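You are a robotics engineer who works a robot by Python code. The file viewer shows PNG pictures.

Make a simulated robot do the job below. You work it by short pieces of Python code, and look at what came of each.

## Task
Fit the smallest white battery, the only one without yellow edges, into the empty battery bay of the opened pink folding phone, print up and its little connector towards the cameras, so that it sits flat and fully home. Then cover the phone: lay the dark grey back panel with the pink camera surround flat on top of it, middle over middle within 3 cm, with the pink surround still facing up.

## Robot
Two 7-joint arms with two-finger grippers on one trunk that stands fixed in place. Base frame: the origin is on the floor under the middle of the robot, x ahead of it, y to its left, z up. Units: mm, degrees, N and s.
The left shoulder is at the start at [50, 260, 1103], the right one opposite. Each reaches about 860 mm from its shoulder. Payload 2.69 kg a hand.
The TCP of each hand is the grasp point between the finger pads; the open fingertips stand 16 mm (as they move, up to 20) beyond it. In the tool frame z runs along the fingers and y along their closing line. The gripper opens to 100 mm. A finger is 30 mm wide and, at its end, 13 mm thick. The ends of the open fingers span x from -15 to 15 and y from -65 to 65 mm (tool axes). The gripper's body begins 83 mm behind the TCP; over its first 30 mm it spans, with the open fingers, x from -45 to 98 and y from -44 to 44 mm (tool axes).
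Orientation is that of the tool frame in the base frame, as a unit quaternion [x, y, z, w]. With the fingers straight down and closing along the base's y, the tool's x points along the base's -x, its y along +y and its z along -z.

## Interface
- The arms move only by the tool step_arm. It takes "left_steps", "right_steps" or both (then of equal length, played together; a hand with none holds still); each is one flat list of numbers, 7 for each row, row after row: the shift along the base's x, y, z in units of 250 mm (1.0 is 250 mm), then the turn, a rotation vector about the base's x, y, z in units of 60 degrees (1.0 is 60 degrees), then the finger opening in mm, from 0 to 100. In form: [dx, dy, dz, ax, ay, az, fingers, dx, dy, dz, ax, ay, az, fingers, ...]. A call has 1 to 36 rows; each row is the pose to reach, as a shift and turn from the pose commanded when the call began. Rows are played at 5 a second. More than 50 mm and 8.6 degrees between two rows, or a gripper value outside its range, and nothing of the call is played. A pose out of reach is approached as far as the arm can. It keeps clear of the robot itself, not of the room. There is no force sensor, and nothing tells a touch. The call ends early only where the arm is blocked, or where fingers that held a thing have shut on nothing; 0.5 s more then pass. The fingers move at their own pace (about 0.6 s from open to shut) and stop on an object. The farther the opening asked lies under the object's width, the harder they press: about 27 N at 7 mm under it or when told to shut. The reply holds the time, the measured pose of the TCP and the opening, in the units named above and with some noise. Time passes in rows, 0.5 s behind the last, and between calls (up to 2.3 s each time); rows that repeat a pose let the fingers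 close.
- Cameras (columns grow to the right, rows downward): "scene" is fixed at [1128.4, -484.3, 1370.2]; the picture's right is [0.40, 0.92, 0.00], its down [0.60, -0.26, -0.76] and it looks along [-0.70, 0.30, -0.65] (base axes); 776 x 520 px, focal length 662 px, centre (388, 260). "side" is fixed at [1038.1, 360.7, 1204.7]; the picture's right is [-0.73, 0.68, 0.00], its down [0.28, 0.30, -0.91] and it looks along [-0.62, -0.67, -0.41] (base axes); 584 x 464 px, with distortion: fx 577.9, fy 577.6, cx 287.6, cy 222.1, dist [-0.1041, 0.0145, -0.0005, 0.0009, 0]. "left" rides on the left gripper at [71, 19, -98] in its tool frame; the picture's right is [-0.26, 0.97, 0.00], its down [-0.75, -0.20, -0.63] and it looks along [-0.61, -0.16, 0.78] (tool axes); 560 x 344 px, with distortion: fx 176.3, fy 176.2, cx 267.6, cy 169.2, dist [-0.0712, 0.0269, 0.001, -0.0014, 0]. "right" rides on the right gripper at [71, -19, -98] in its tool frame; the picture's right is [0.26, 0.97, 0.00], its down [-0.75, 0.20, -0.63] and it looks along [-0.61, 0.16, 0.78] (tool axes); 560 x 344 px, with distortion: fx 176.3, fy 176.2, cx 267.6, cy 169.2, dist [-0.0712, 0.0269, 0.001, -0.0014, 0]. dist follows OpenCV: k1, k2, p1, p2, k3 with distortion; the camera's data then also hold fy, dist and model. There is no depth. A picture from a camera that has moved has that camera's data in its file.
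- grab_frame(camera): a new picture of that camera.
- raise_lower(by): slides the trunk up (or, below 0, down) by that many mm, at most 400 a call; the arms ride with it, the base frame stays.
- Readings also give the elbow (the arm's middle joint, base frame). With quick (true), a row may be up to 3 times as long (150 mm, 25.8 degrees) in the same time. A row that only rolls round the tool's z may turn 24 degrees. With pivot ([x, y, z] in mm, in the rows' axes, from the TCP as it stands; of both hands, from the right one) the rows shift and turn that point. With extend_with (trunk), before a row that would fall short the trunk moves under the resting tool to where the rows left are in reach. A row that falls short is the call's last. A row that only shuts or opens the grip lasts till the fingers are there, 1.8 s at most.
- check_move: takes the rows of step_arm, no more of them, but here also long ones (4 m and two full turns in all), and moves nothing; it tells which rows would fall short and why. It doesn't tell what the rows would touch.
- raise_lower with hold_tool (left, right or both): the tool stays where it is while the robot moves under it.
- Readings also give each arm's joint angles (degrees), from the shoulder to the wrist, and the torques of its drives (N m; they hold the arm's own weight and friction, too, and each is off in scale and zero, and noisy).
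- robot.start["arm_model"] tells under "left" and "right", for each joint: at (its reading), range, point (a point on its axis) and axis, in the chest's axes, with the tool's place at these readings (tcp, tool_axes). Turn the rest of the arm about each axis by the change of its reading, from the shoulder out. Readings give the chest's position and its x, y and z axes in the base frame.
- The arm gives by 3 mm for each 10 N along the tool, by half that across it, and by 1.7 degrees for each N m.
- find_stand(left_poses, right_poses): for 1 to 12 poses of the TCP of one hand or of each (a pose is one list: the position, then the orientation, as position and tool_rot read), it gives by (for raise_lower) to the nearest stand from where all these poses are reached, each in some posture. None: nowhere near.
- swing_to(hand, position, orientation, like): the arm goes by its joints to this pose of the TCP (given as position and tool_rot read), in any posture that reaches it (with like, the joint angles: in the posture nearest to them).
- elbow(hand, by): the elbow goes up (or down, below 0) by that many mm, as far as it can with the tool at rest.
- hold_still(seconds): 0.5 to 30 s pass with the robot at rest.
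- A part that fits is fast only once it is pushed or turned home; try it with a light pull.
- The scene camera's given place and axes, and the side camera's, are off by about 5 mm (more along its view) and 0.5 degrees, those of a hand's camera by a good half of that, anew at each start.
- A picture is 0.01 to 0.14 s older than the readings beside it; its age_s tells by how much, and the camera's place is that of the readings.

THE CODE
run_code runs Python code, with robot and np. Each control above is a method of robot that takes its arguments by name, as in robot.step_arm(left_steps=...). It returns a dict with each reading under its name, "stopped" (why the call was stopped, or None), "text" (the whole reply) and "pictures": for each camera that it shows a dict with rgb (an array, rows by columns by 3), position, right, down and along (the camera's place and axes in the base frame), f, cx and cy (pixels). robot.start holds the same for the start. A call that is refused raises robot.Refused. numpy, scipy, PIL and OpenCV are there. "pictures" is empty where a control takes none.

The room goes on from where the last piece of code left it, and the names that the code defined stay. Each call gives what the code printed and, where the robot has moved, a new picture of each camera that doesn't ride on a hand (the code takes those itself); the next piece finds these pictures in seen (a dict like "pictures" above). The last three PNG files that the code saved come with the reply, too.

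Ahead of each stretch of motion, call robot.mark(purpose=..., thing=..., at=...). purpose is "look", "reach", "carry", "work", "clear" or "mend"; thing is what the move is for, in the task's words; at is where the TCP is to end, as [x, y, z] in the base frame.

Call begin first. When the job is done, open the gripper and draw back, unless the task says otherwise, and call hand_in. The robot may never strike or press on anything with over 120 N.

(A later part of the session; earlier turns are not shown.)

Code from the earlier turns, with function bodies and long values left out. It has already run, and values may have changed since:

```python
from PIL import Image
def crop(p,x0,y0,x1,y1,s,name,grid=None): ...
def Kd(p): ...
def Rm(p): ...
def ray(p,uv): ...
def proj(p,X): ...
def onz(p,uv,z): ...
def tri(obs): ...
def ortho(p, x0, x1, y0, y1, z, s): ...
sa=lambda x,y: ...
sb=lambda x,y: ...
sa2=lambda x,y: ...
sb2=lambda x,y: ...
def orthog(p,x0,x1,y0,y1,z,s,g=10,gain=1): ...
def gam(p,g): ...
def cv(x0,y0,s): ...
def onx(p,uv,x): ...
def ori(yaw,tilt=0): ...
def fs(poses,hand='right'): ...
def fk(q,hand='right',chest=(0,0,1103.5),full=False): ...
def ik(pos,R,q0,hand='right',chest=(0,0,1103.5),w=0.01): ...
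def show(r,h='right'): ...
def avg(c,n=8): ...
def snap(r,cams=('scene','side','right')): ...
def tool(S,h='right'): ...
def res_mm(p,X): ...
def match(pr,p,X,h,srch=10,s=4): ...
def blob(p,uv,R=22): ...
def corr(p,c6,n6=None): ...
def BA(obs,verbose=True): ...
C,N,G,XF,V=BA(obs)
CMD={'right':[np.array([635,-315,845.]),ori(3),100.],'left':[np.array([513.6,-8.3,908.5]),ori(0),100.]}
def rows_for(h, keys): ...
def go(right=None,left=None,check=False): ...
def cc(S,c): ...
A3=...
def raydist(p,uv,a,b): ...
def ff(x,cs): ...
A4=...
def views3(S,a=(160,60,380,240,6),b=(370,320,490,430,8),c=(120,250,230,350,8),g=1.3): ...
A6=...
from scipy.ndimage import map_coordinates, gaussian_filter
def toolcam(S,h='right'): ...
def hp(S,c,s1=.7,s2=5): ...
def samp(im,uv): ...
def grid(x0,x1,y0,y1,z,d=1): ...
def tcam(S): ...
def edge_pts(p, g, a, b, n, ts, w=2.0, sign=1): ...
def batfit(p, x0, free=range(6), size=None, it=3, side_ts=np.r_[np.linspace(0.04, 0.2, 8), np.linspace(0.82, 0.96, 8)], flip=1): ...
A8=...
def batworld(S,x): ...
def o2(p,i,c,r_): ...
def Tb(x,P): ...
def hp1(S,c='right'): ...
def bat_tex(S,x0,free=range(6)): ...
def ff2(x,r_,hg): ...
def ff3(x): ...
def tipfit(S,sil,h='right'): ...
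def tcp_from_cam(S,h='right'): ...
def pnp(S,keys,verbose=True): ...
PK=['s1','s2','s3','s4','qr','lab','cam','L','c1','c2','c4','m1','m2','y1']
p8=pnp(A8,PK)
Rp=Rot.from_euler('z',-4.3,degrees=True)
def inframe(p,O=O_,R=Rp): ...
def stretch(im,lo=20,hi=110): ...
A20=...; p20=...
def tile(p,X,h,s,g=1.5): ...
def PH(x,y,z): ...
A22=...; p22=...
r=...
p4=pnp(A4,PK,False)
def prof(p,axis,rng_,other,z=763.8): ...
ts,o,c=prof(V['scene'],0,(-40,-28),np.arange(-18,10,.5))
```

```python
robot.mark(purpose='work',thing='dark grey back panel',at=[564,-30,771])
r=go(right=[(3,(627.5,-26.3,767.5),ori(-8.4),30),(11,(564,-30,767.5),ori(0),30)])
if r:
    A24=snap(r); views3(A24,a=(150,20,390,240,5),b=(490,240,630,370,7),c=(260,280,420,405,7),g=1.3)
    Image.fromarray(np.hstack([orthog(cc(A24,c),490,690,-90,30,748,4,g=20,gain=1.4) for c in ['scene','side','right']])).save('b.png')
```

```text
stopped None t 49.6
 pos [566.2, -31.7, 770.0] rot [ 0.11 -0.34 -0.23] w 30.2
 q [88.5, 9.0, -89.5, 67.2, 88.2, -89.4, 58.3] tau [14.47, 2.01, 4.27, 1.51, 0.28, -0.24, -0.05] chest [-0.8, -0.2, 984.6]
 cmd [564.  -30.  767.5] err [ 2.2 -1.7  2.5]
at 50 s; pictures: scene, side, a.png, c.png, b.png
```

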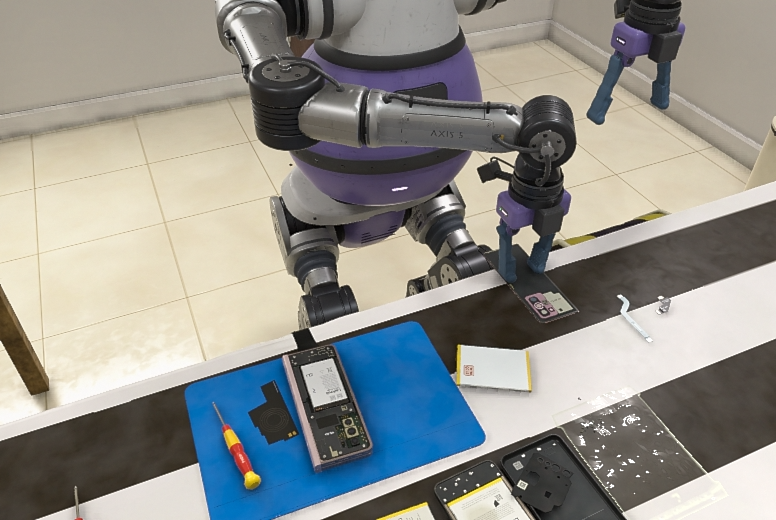

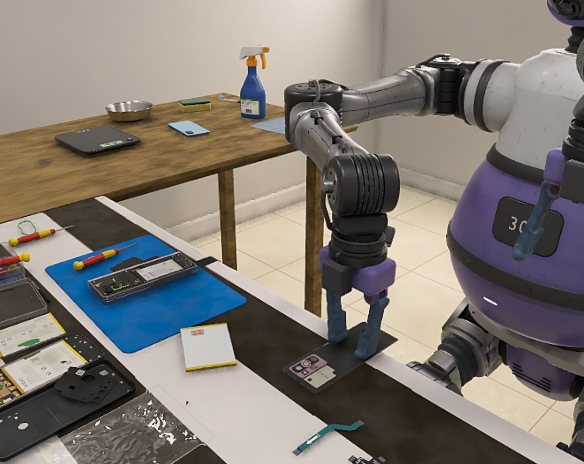

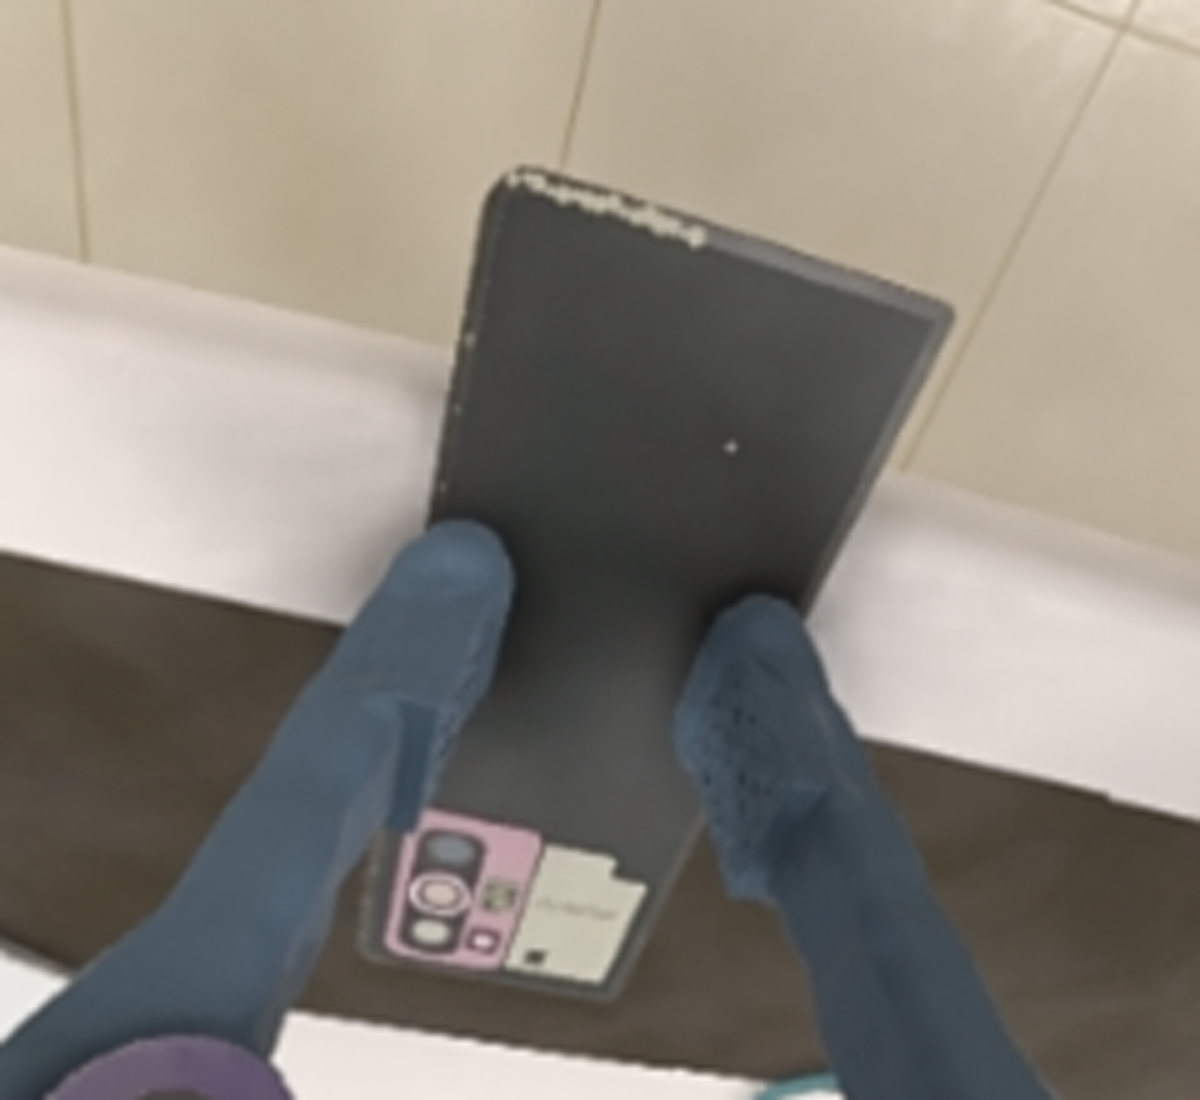

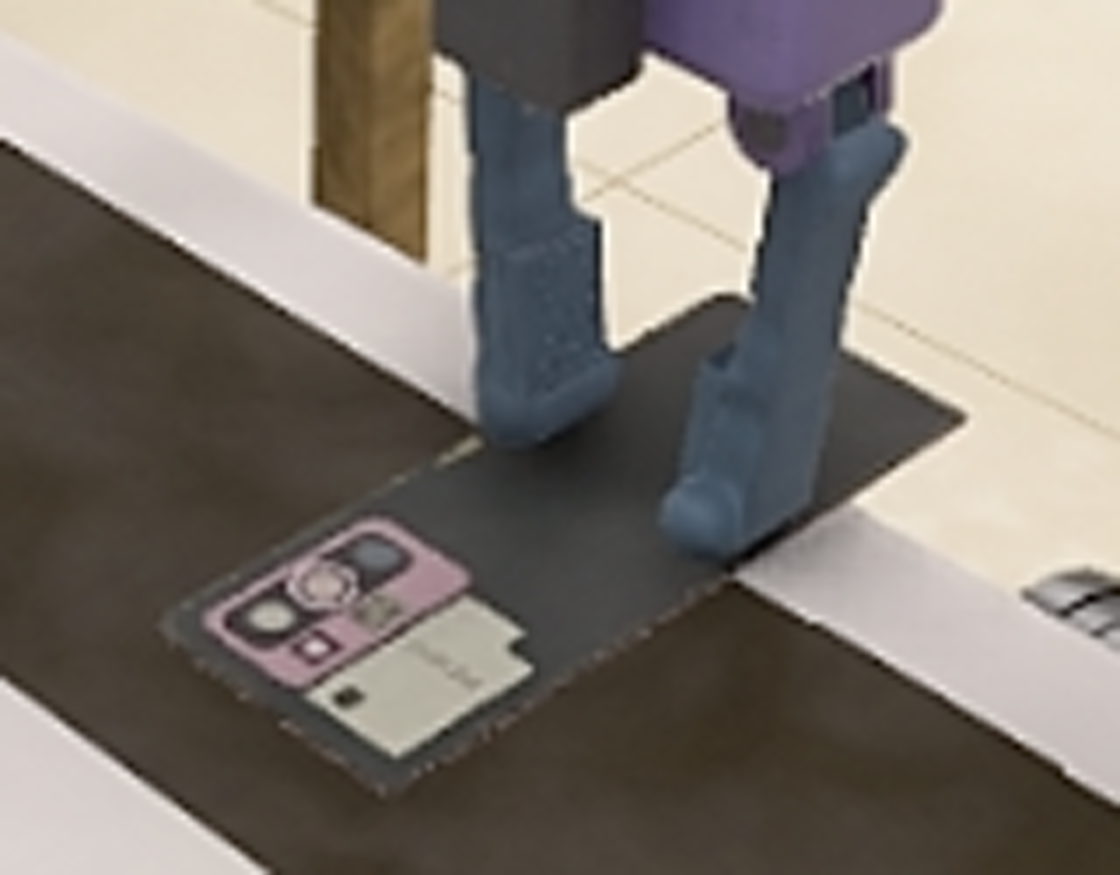

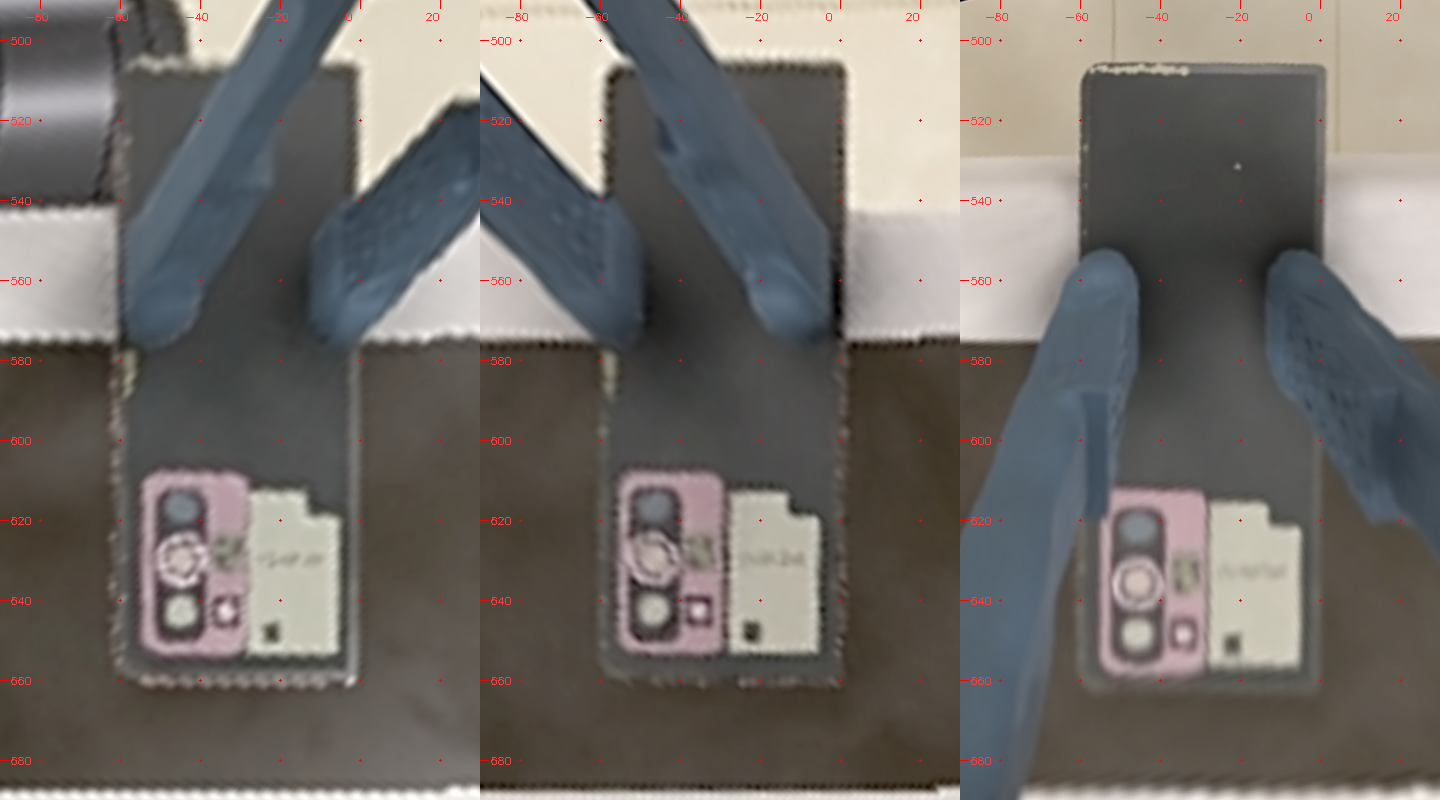

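```python
robot.mark(purpose='reach',thing='dark grey back panel',at=[521,-30,755])
r=go(right=[(2,(564.5,-30,778),ori(0),30),(3,(560,-30,781),ori(0,.5),30),(7,(524,-30,778),ori(0,4.5),76),(9,(521,-30,768),ori(0,5),76),(12,(521,-30,755),ori(0,5),70),(13,(521,-30,755),ori(0,5),53)])
if r:
    A25=snap(r); views3(A25,a=(150,60,390,260,5),b=(460,215,600,345,7),c=(280,290,440,405,7),g=1.3)
```

```text
stopped None t 52.9
 pos [520.2, -30.5, 754.7] rot [-0.11 -4.81 -0.23] w 58.4
 q [88.0, 14.6, -91.7, 84.2, 83.7, -86.0, 70.0] tau [17.54, 1.27, 7.49, 0.89, -0.23, 0.11, 0.0] chest [-0.5, -0.3, 984.2]
 cmd [521. -30. 755.] err [-0.8 -0.5 -0.3]
at 53 s; pictures: scene, side, a.png, b.png, c.png
```

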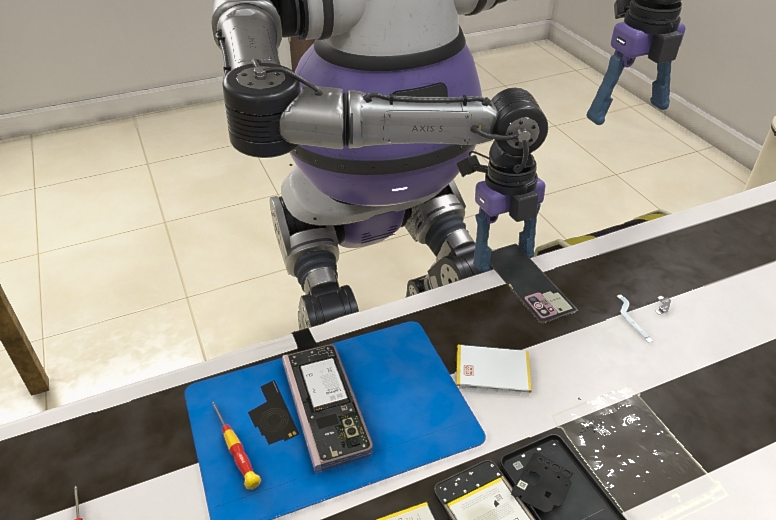

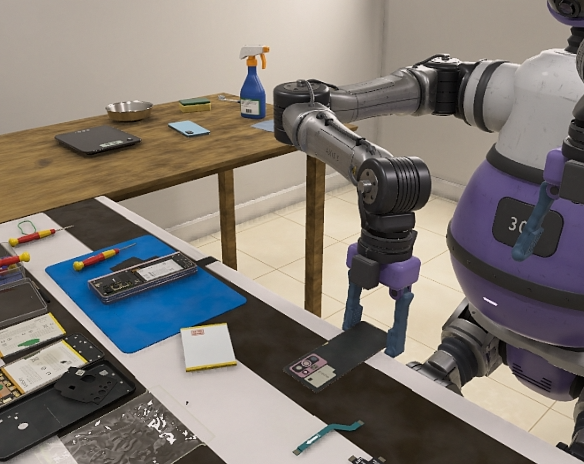

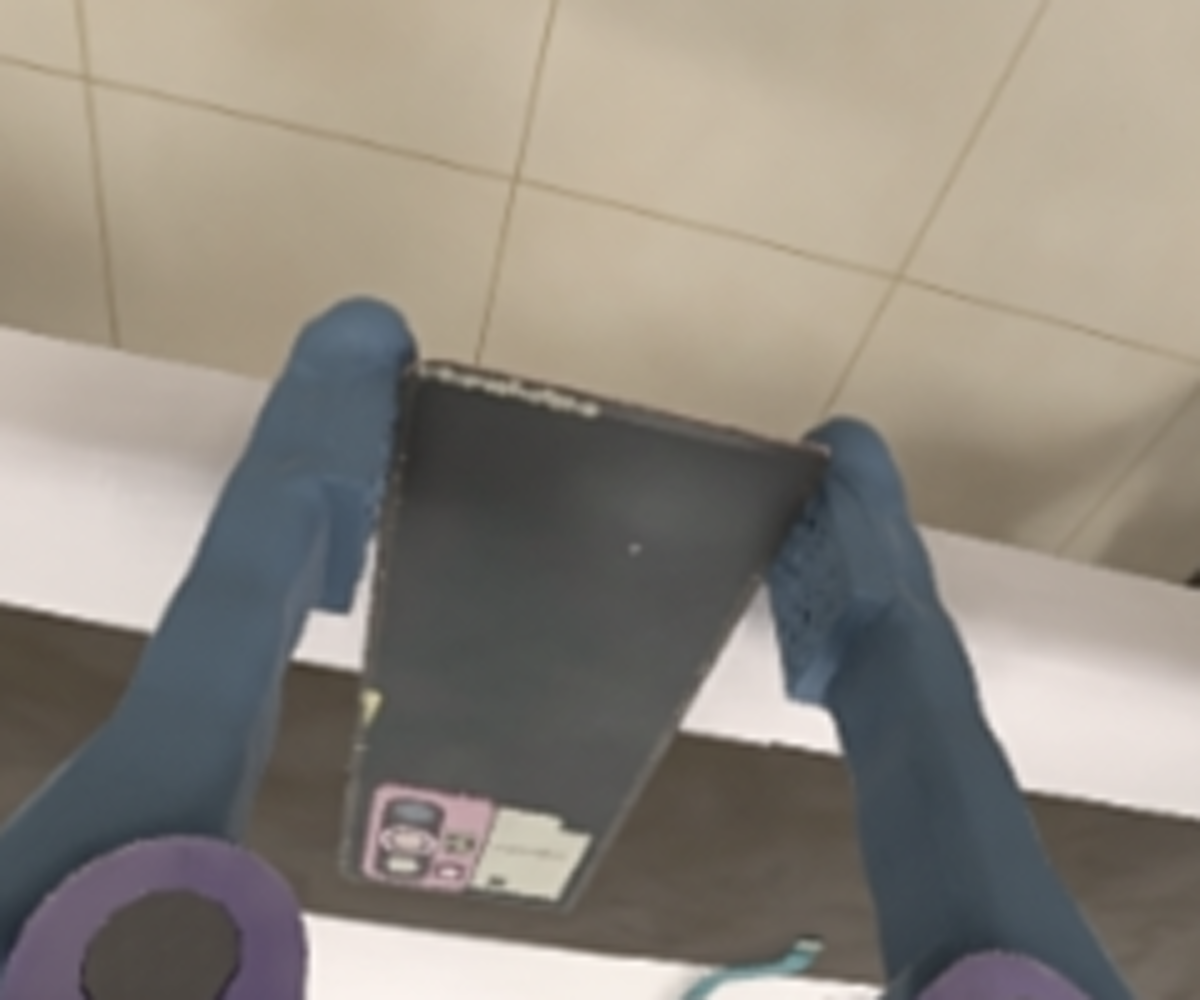

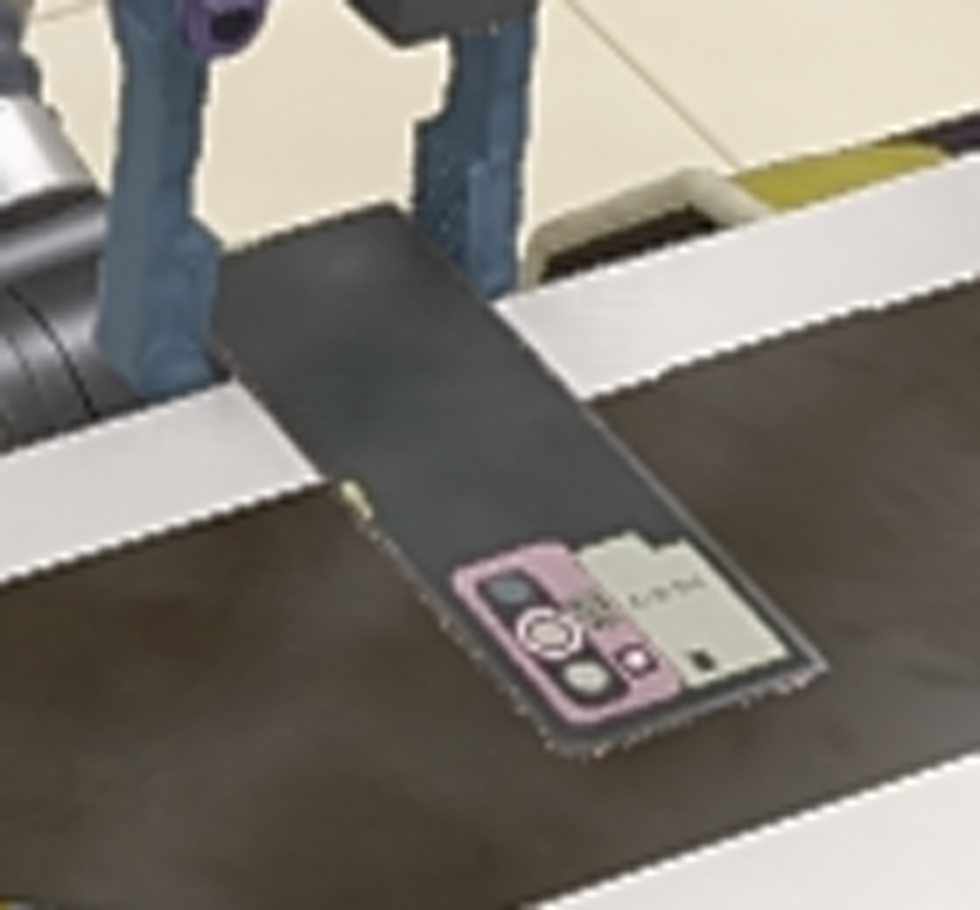

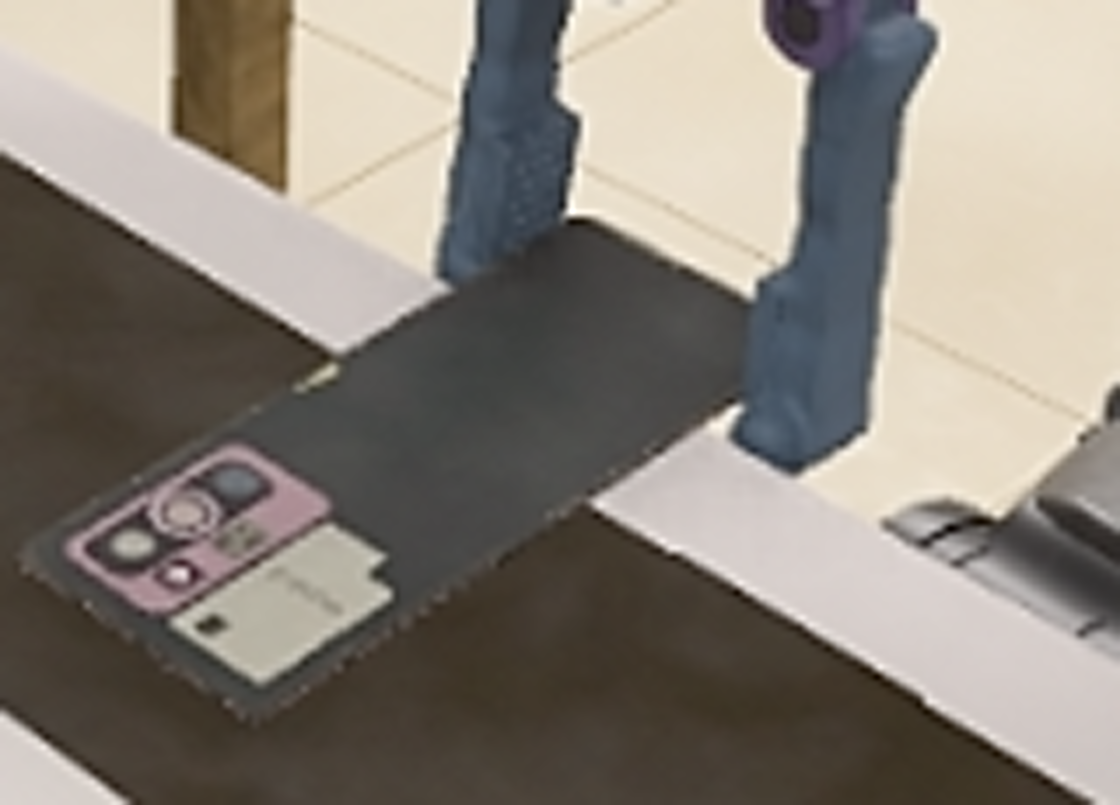

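```python
robot.mark(purpose='carry',thing='dark grey back panel',at=[611,-356,789])
r=go(right=[(5,(522,-32,782),ori(0,5),53)])
if r:
    A26=snap(r); views3(A26,a=(150,60,390,260,5),b=(460,205,600,335,7),c=(280,280,440,395,7),g=1.3)
    a=A25['right']['f32'].mean(2); b=A26['right']['f32'].mean(2); crop(np.dstack([a,b,b]).astype(np.uint8),150,60,390,260,5,'a.png')
```

```text
stopped None t 54.2
 pos [522.8, -32.0, 780.2] rot [-0.11 -4.81 -0.23] w 58.4
 q [90.9, 14.8, -90.8, 84.3, 86.4, -87.8, 69.7] tau [17.91, 1.03, 7.38, 0.62, -0.15, 0.04, -0.04] chest [0.3, -0.4, 984.8]
 cmd [522. -32. 782.] err [ 0.8  0.  -1.8]
at 54 s; pictures: scene, side, b.png, c.png, a.png
```

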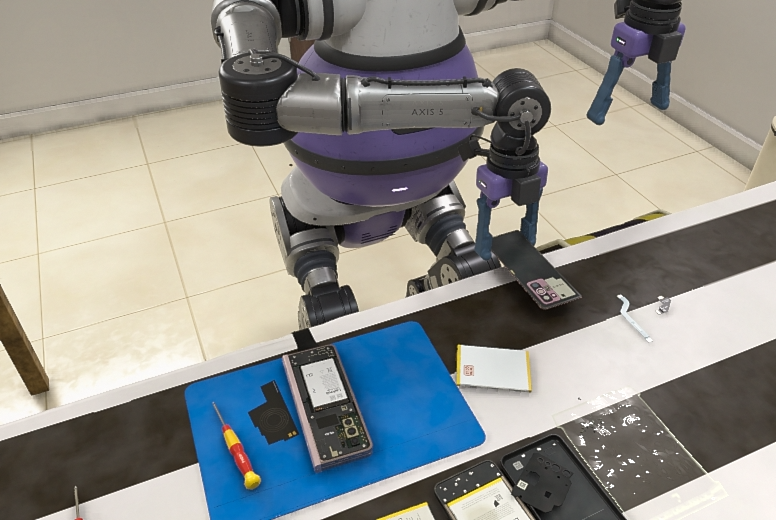

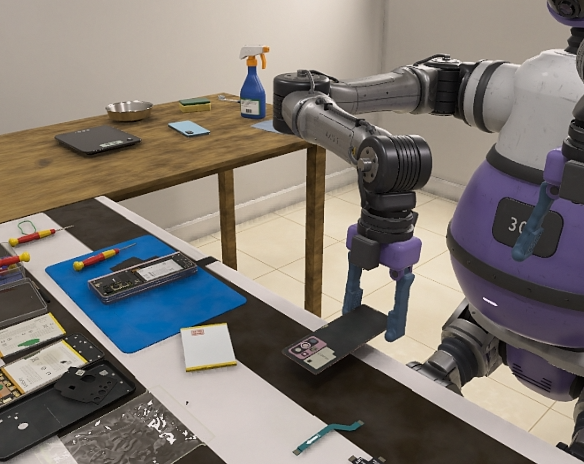

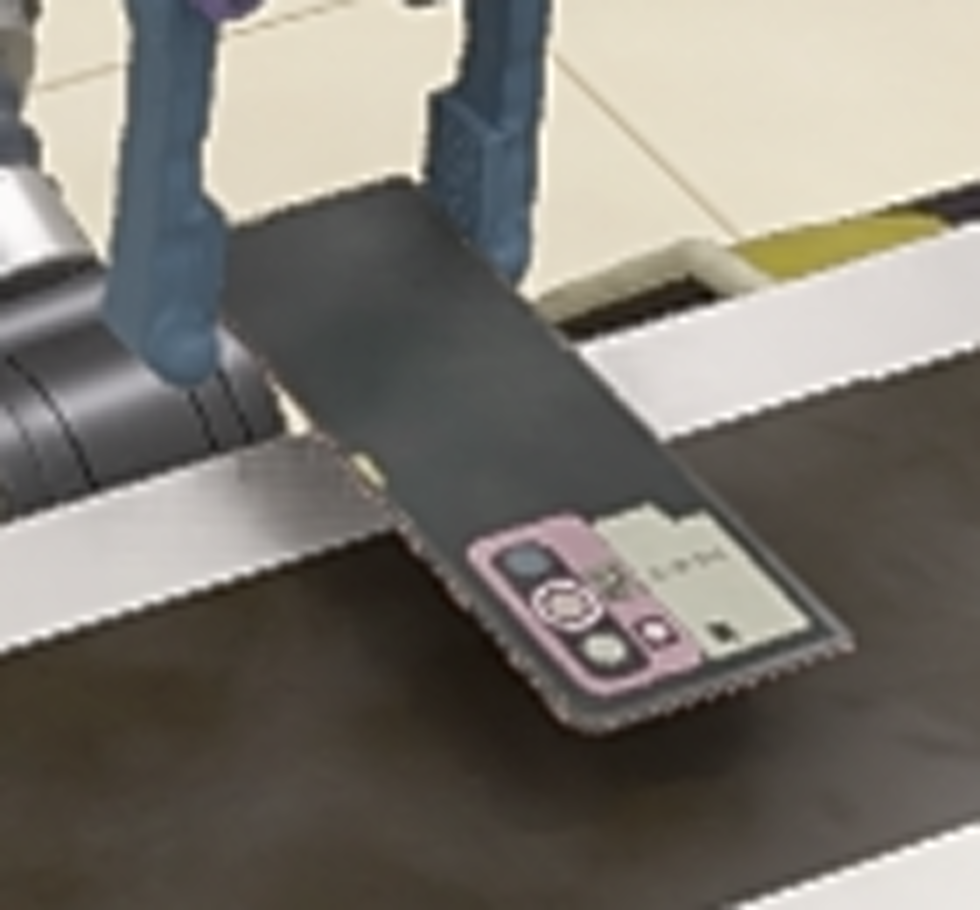

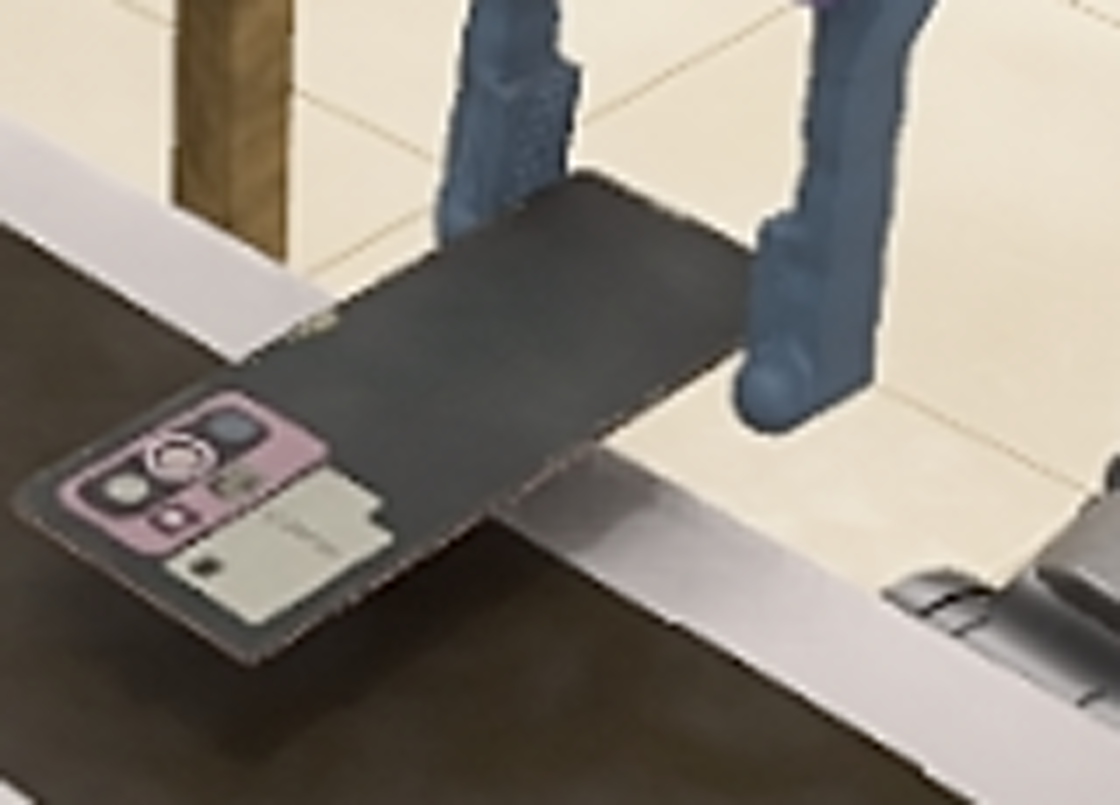

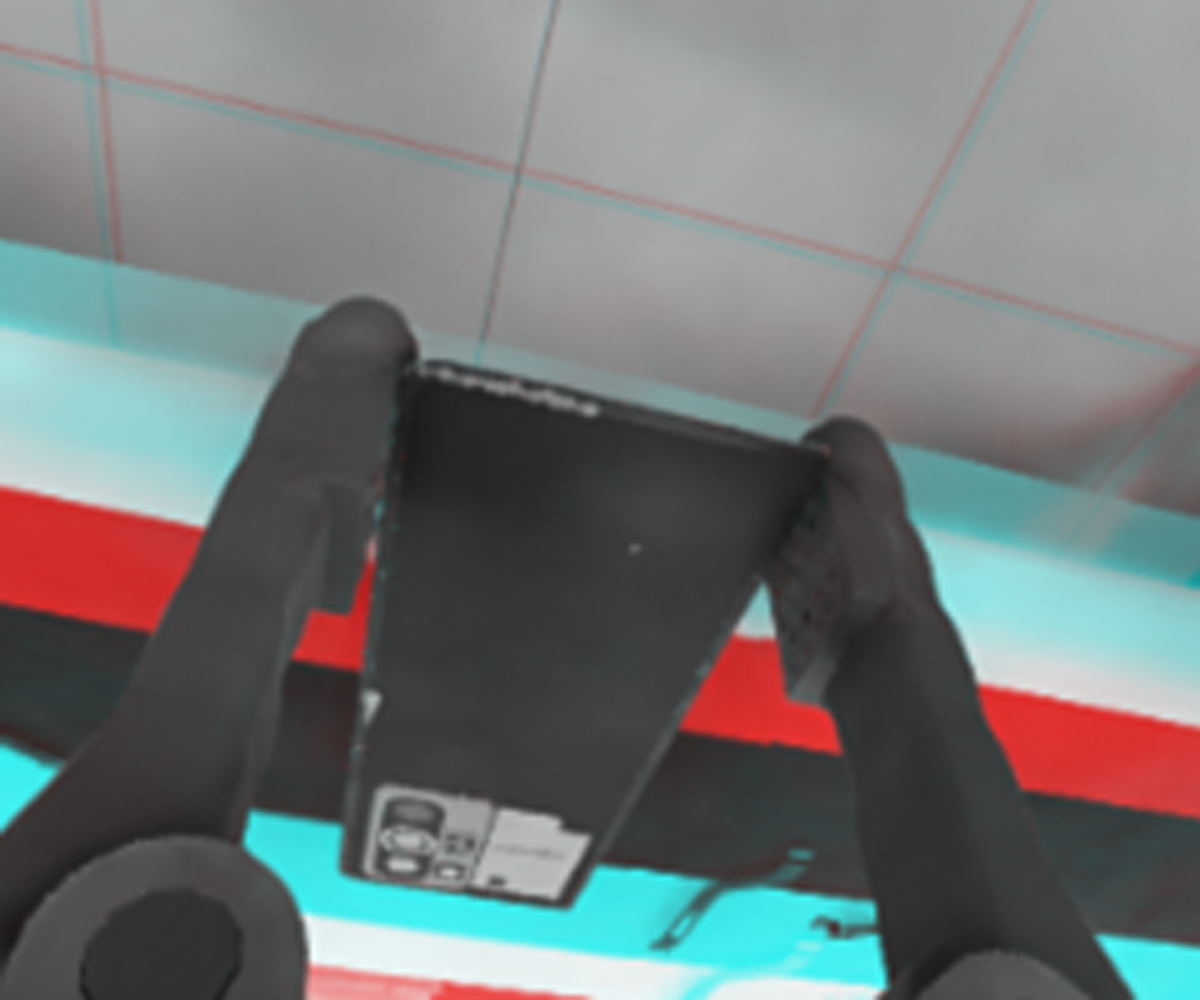

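```python
Fp=ori(-.2,4.85).inv().apply(np.array([661,-29.8,746.8])-[520.7,-30.3,754.9])
Rq=ori(-4.3,-1); hq=PH(99,-5,774)-Rq.apply(Fp); print(hq)
r=go(right=[(3,(540,-62,800),ori(-.5,4.8),53),(8,(585,-215,812),ori(-2.5,3),53),(12,(607,-332,808),ori(-4,0),53),(16,hq,Rq,53)])
if r:
    A27=snap(r); views3(A27,a=(150,60,390,260,5),b=(255,300,400,485,6),c=(75,205,225,320,8),g=1.4)
```

```text
[ 612.42 -357.99  796.36]
stopped None t 58.0
 pos [613.1, -358.3, 795.8] rot [ 0.11  1.03 -4.47] w 58.4
 q [91.5, 40.7, -89.8, 62.8, 90.9, -92.6, 26.5] tau [18.11, 0.69, 6.44, 0.85, -0.04, -0.04, -0.1] chest [0.3, -0.1, 985.1]
 cmd [ 612.42 -357.99  796.36] err [ 0.68 -0.31 -0.56]
at 58 s; pictures: scene, side, a.png, b.png, c.png
```

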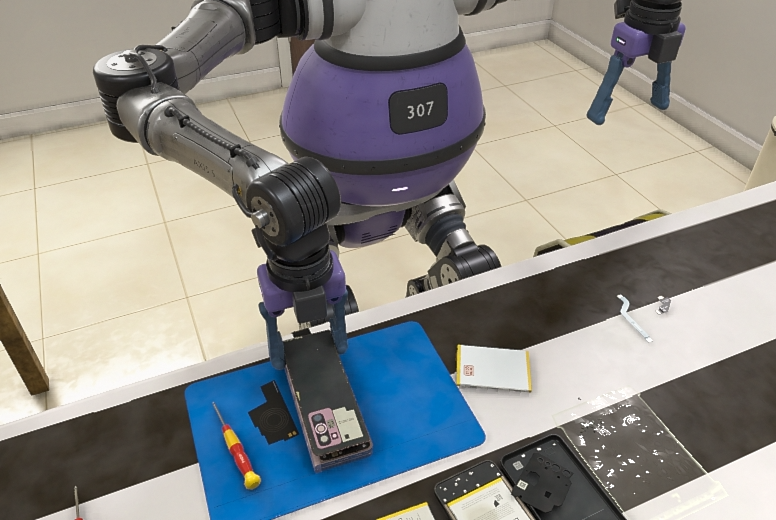

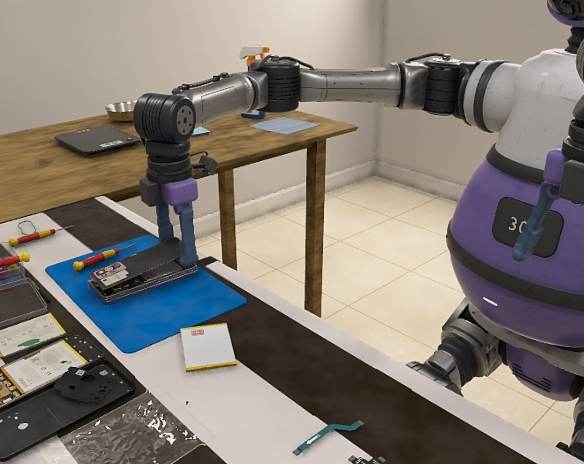

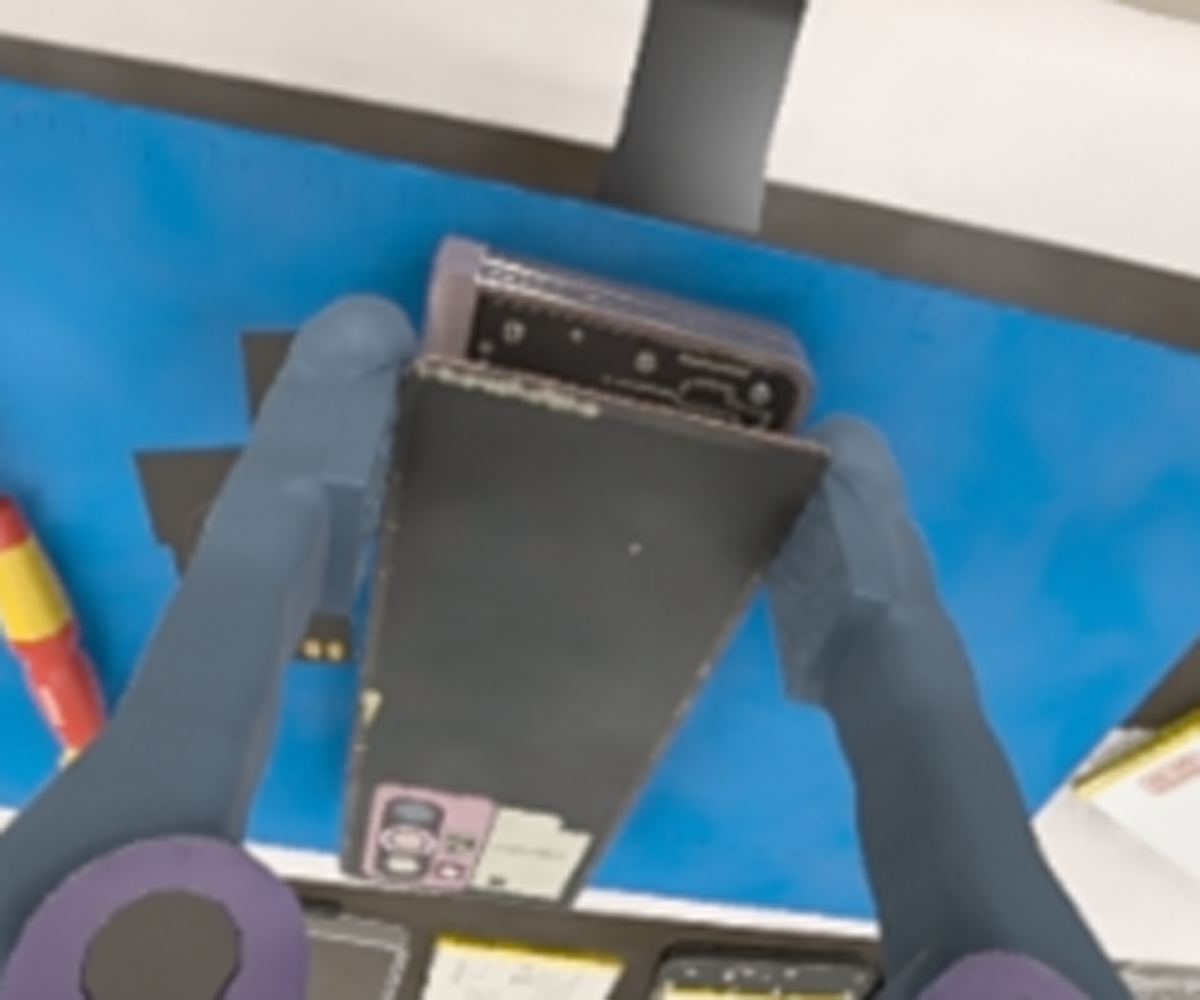

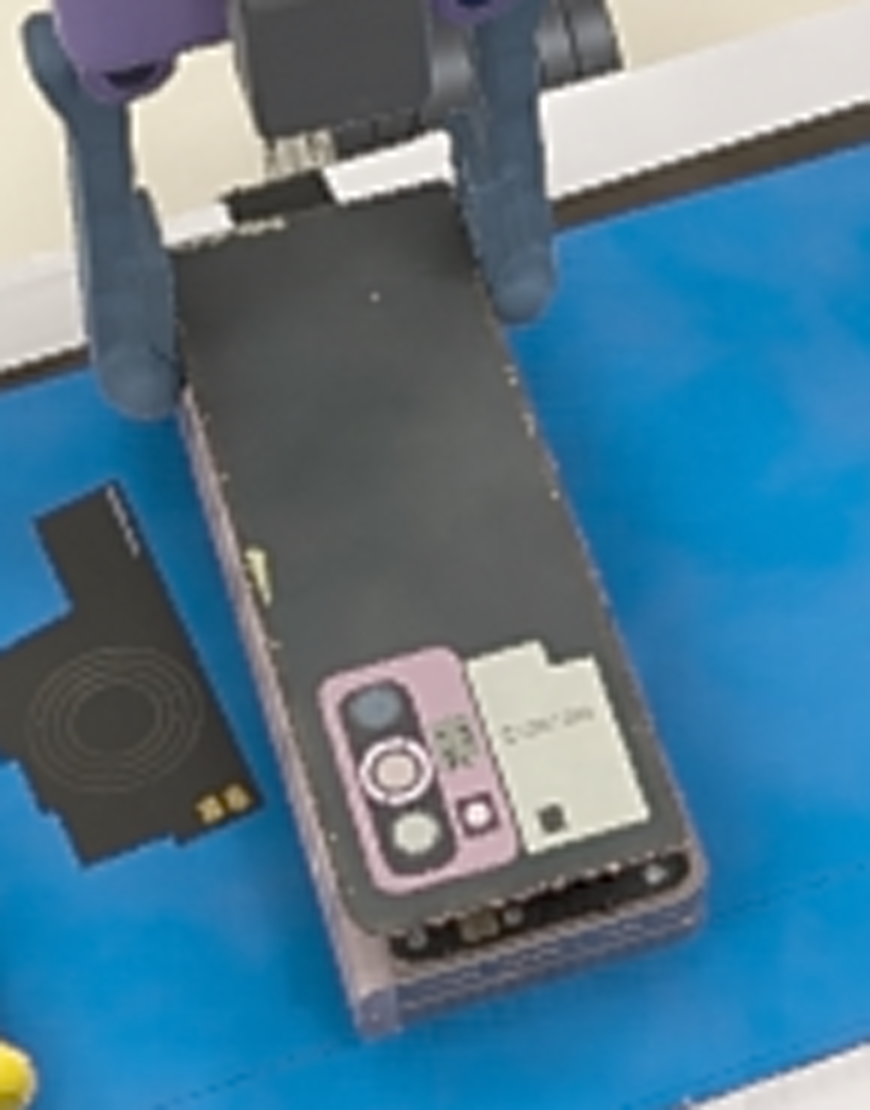

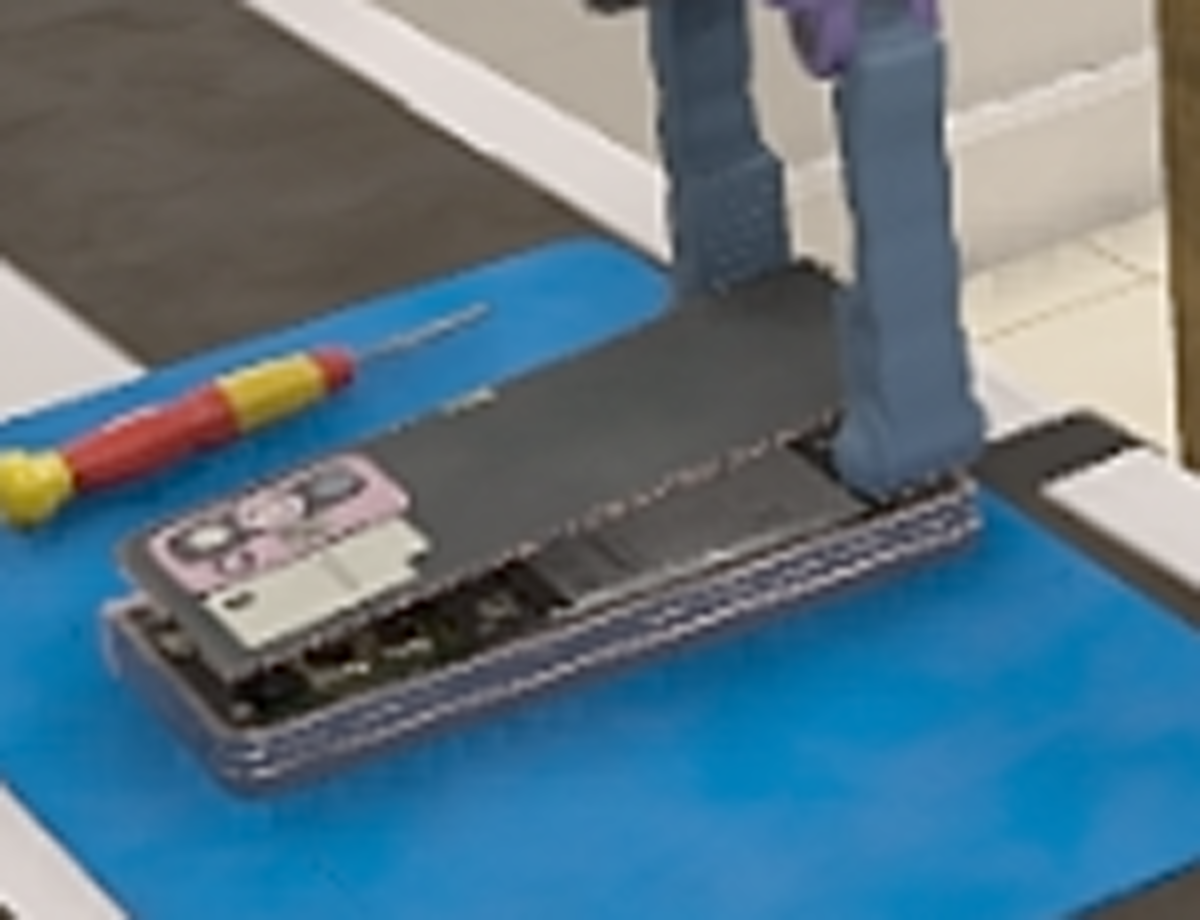

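```python
m1=cv(255,300,6); m2=cv(75,205,8); m3=cv(150,60,5)
ps=[inframe(cc(A27,c)) for c in ['scene','side','right']]
for n,a,b,c in [('qr',(552,819),(239,601),None),('beige corner',(652,820),(249,647),None),('far +y corner',(685,843),(229,680),None),('tape',(259,576),(468,401),None),('phone hinge far',(358,990),(104,607),None),('near +y',(447,182),None,(829,455)),('dot',(376,296),None,(634,548))]:
    o=[(p,g(*u)) for p,g,u in zip(ps,[m1,m2,m3],[a,b,c]) if u]
    print(n,*tri(o))
Image.fromarray(np.hstack([orthog(inframe(cc(A26,c)),-65,110,-45,35,765,5,g=10,gain=1.5) for c in ['scene','side']])).save('a.png')
```

```text
qr [ 86.07   1.86 776.53] [array([-0., -0.]), array([-0.,  0.])]
beige corner [ 91.33  18.48 776.1 ] [array([-0.1, -0.3]), array([-0.2,  0.2])]
far +y corner [ 96.92  22.9  773.81] [array([0.1, 0.2]), array([ 0.1, -0.1])]
tape [ 22.17 -34.98 782.33] [array([0., 0.]), array([ 0., -0.])]
phone hinge far [ 99.03 -37.44 762.1 ] [array([0.1, 0.3]), array([ 0.1, -0.1])]
near +y [-55.54  22.46 789.3 ] [array([-0.1,  0.1]), array([0.2, 0. ])]
dot [-31.48   1.09 788.48] [array([-0.4,  0.2]), array([0.7, 0.2])]
at 58 s; pictures: a.png
```

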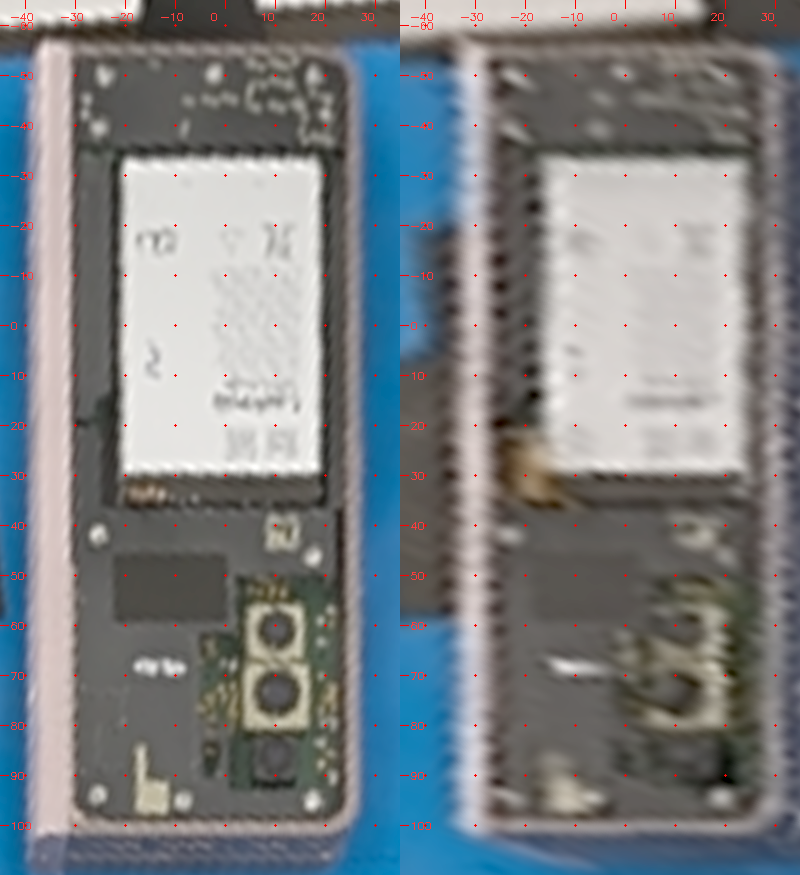

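```python
p0=CMD['right'][0].copy(); p1=p0+Rp.apply([1.5,3.0,-8.8])
r=go(right=[(2,p0+Rp.apply([1.4,2.8,-3.5]),Rq,53),(5,p1,Rq,53),(6,p1,Rq,53),(7,p1,Rq,66)])
if r:
    A28=snap(r); views3(A28,a=(150,60,390,260,5),b=(255,300,400,485,6),c=(75,205,225,320,8),g=1.4)
```

```text
stopped None t 59.6
 pos [614.2, -356.8, 786.9] rot [ 0.11  1.03 -4.47] w 66.3
 q [90.6, 40.3, -89.8, 62.5, 90.5, -91.8, 26.6] tau [18.04, 1.96, 6.46, 1.2, -0.08, 0.04, -0.01] chest [0.3, -0.1, 985.1]
 cmd [ 614.14 -355.11  787.56] err [ 0.06 -1.69 -0.66]
at 60 s; pictures: scene, side, a.png, b.png, c.png
```

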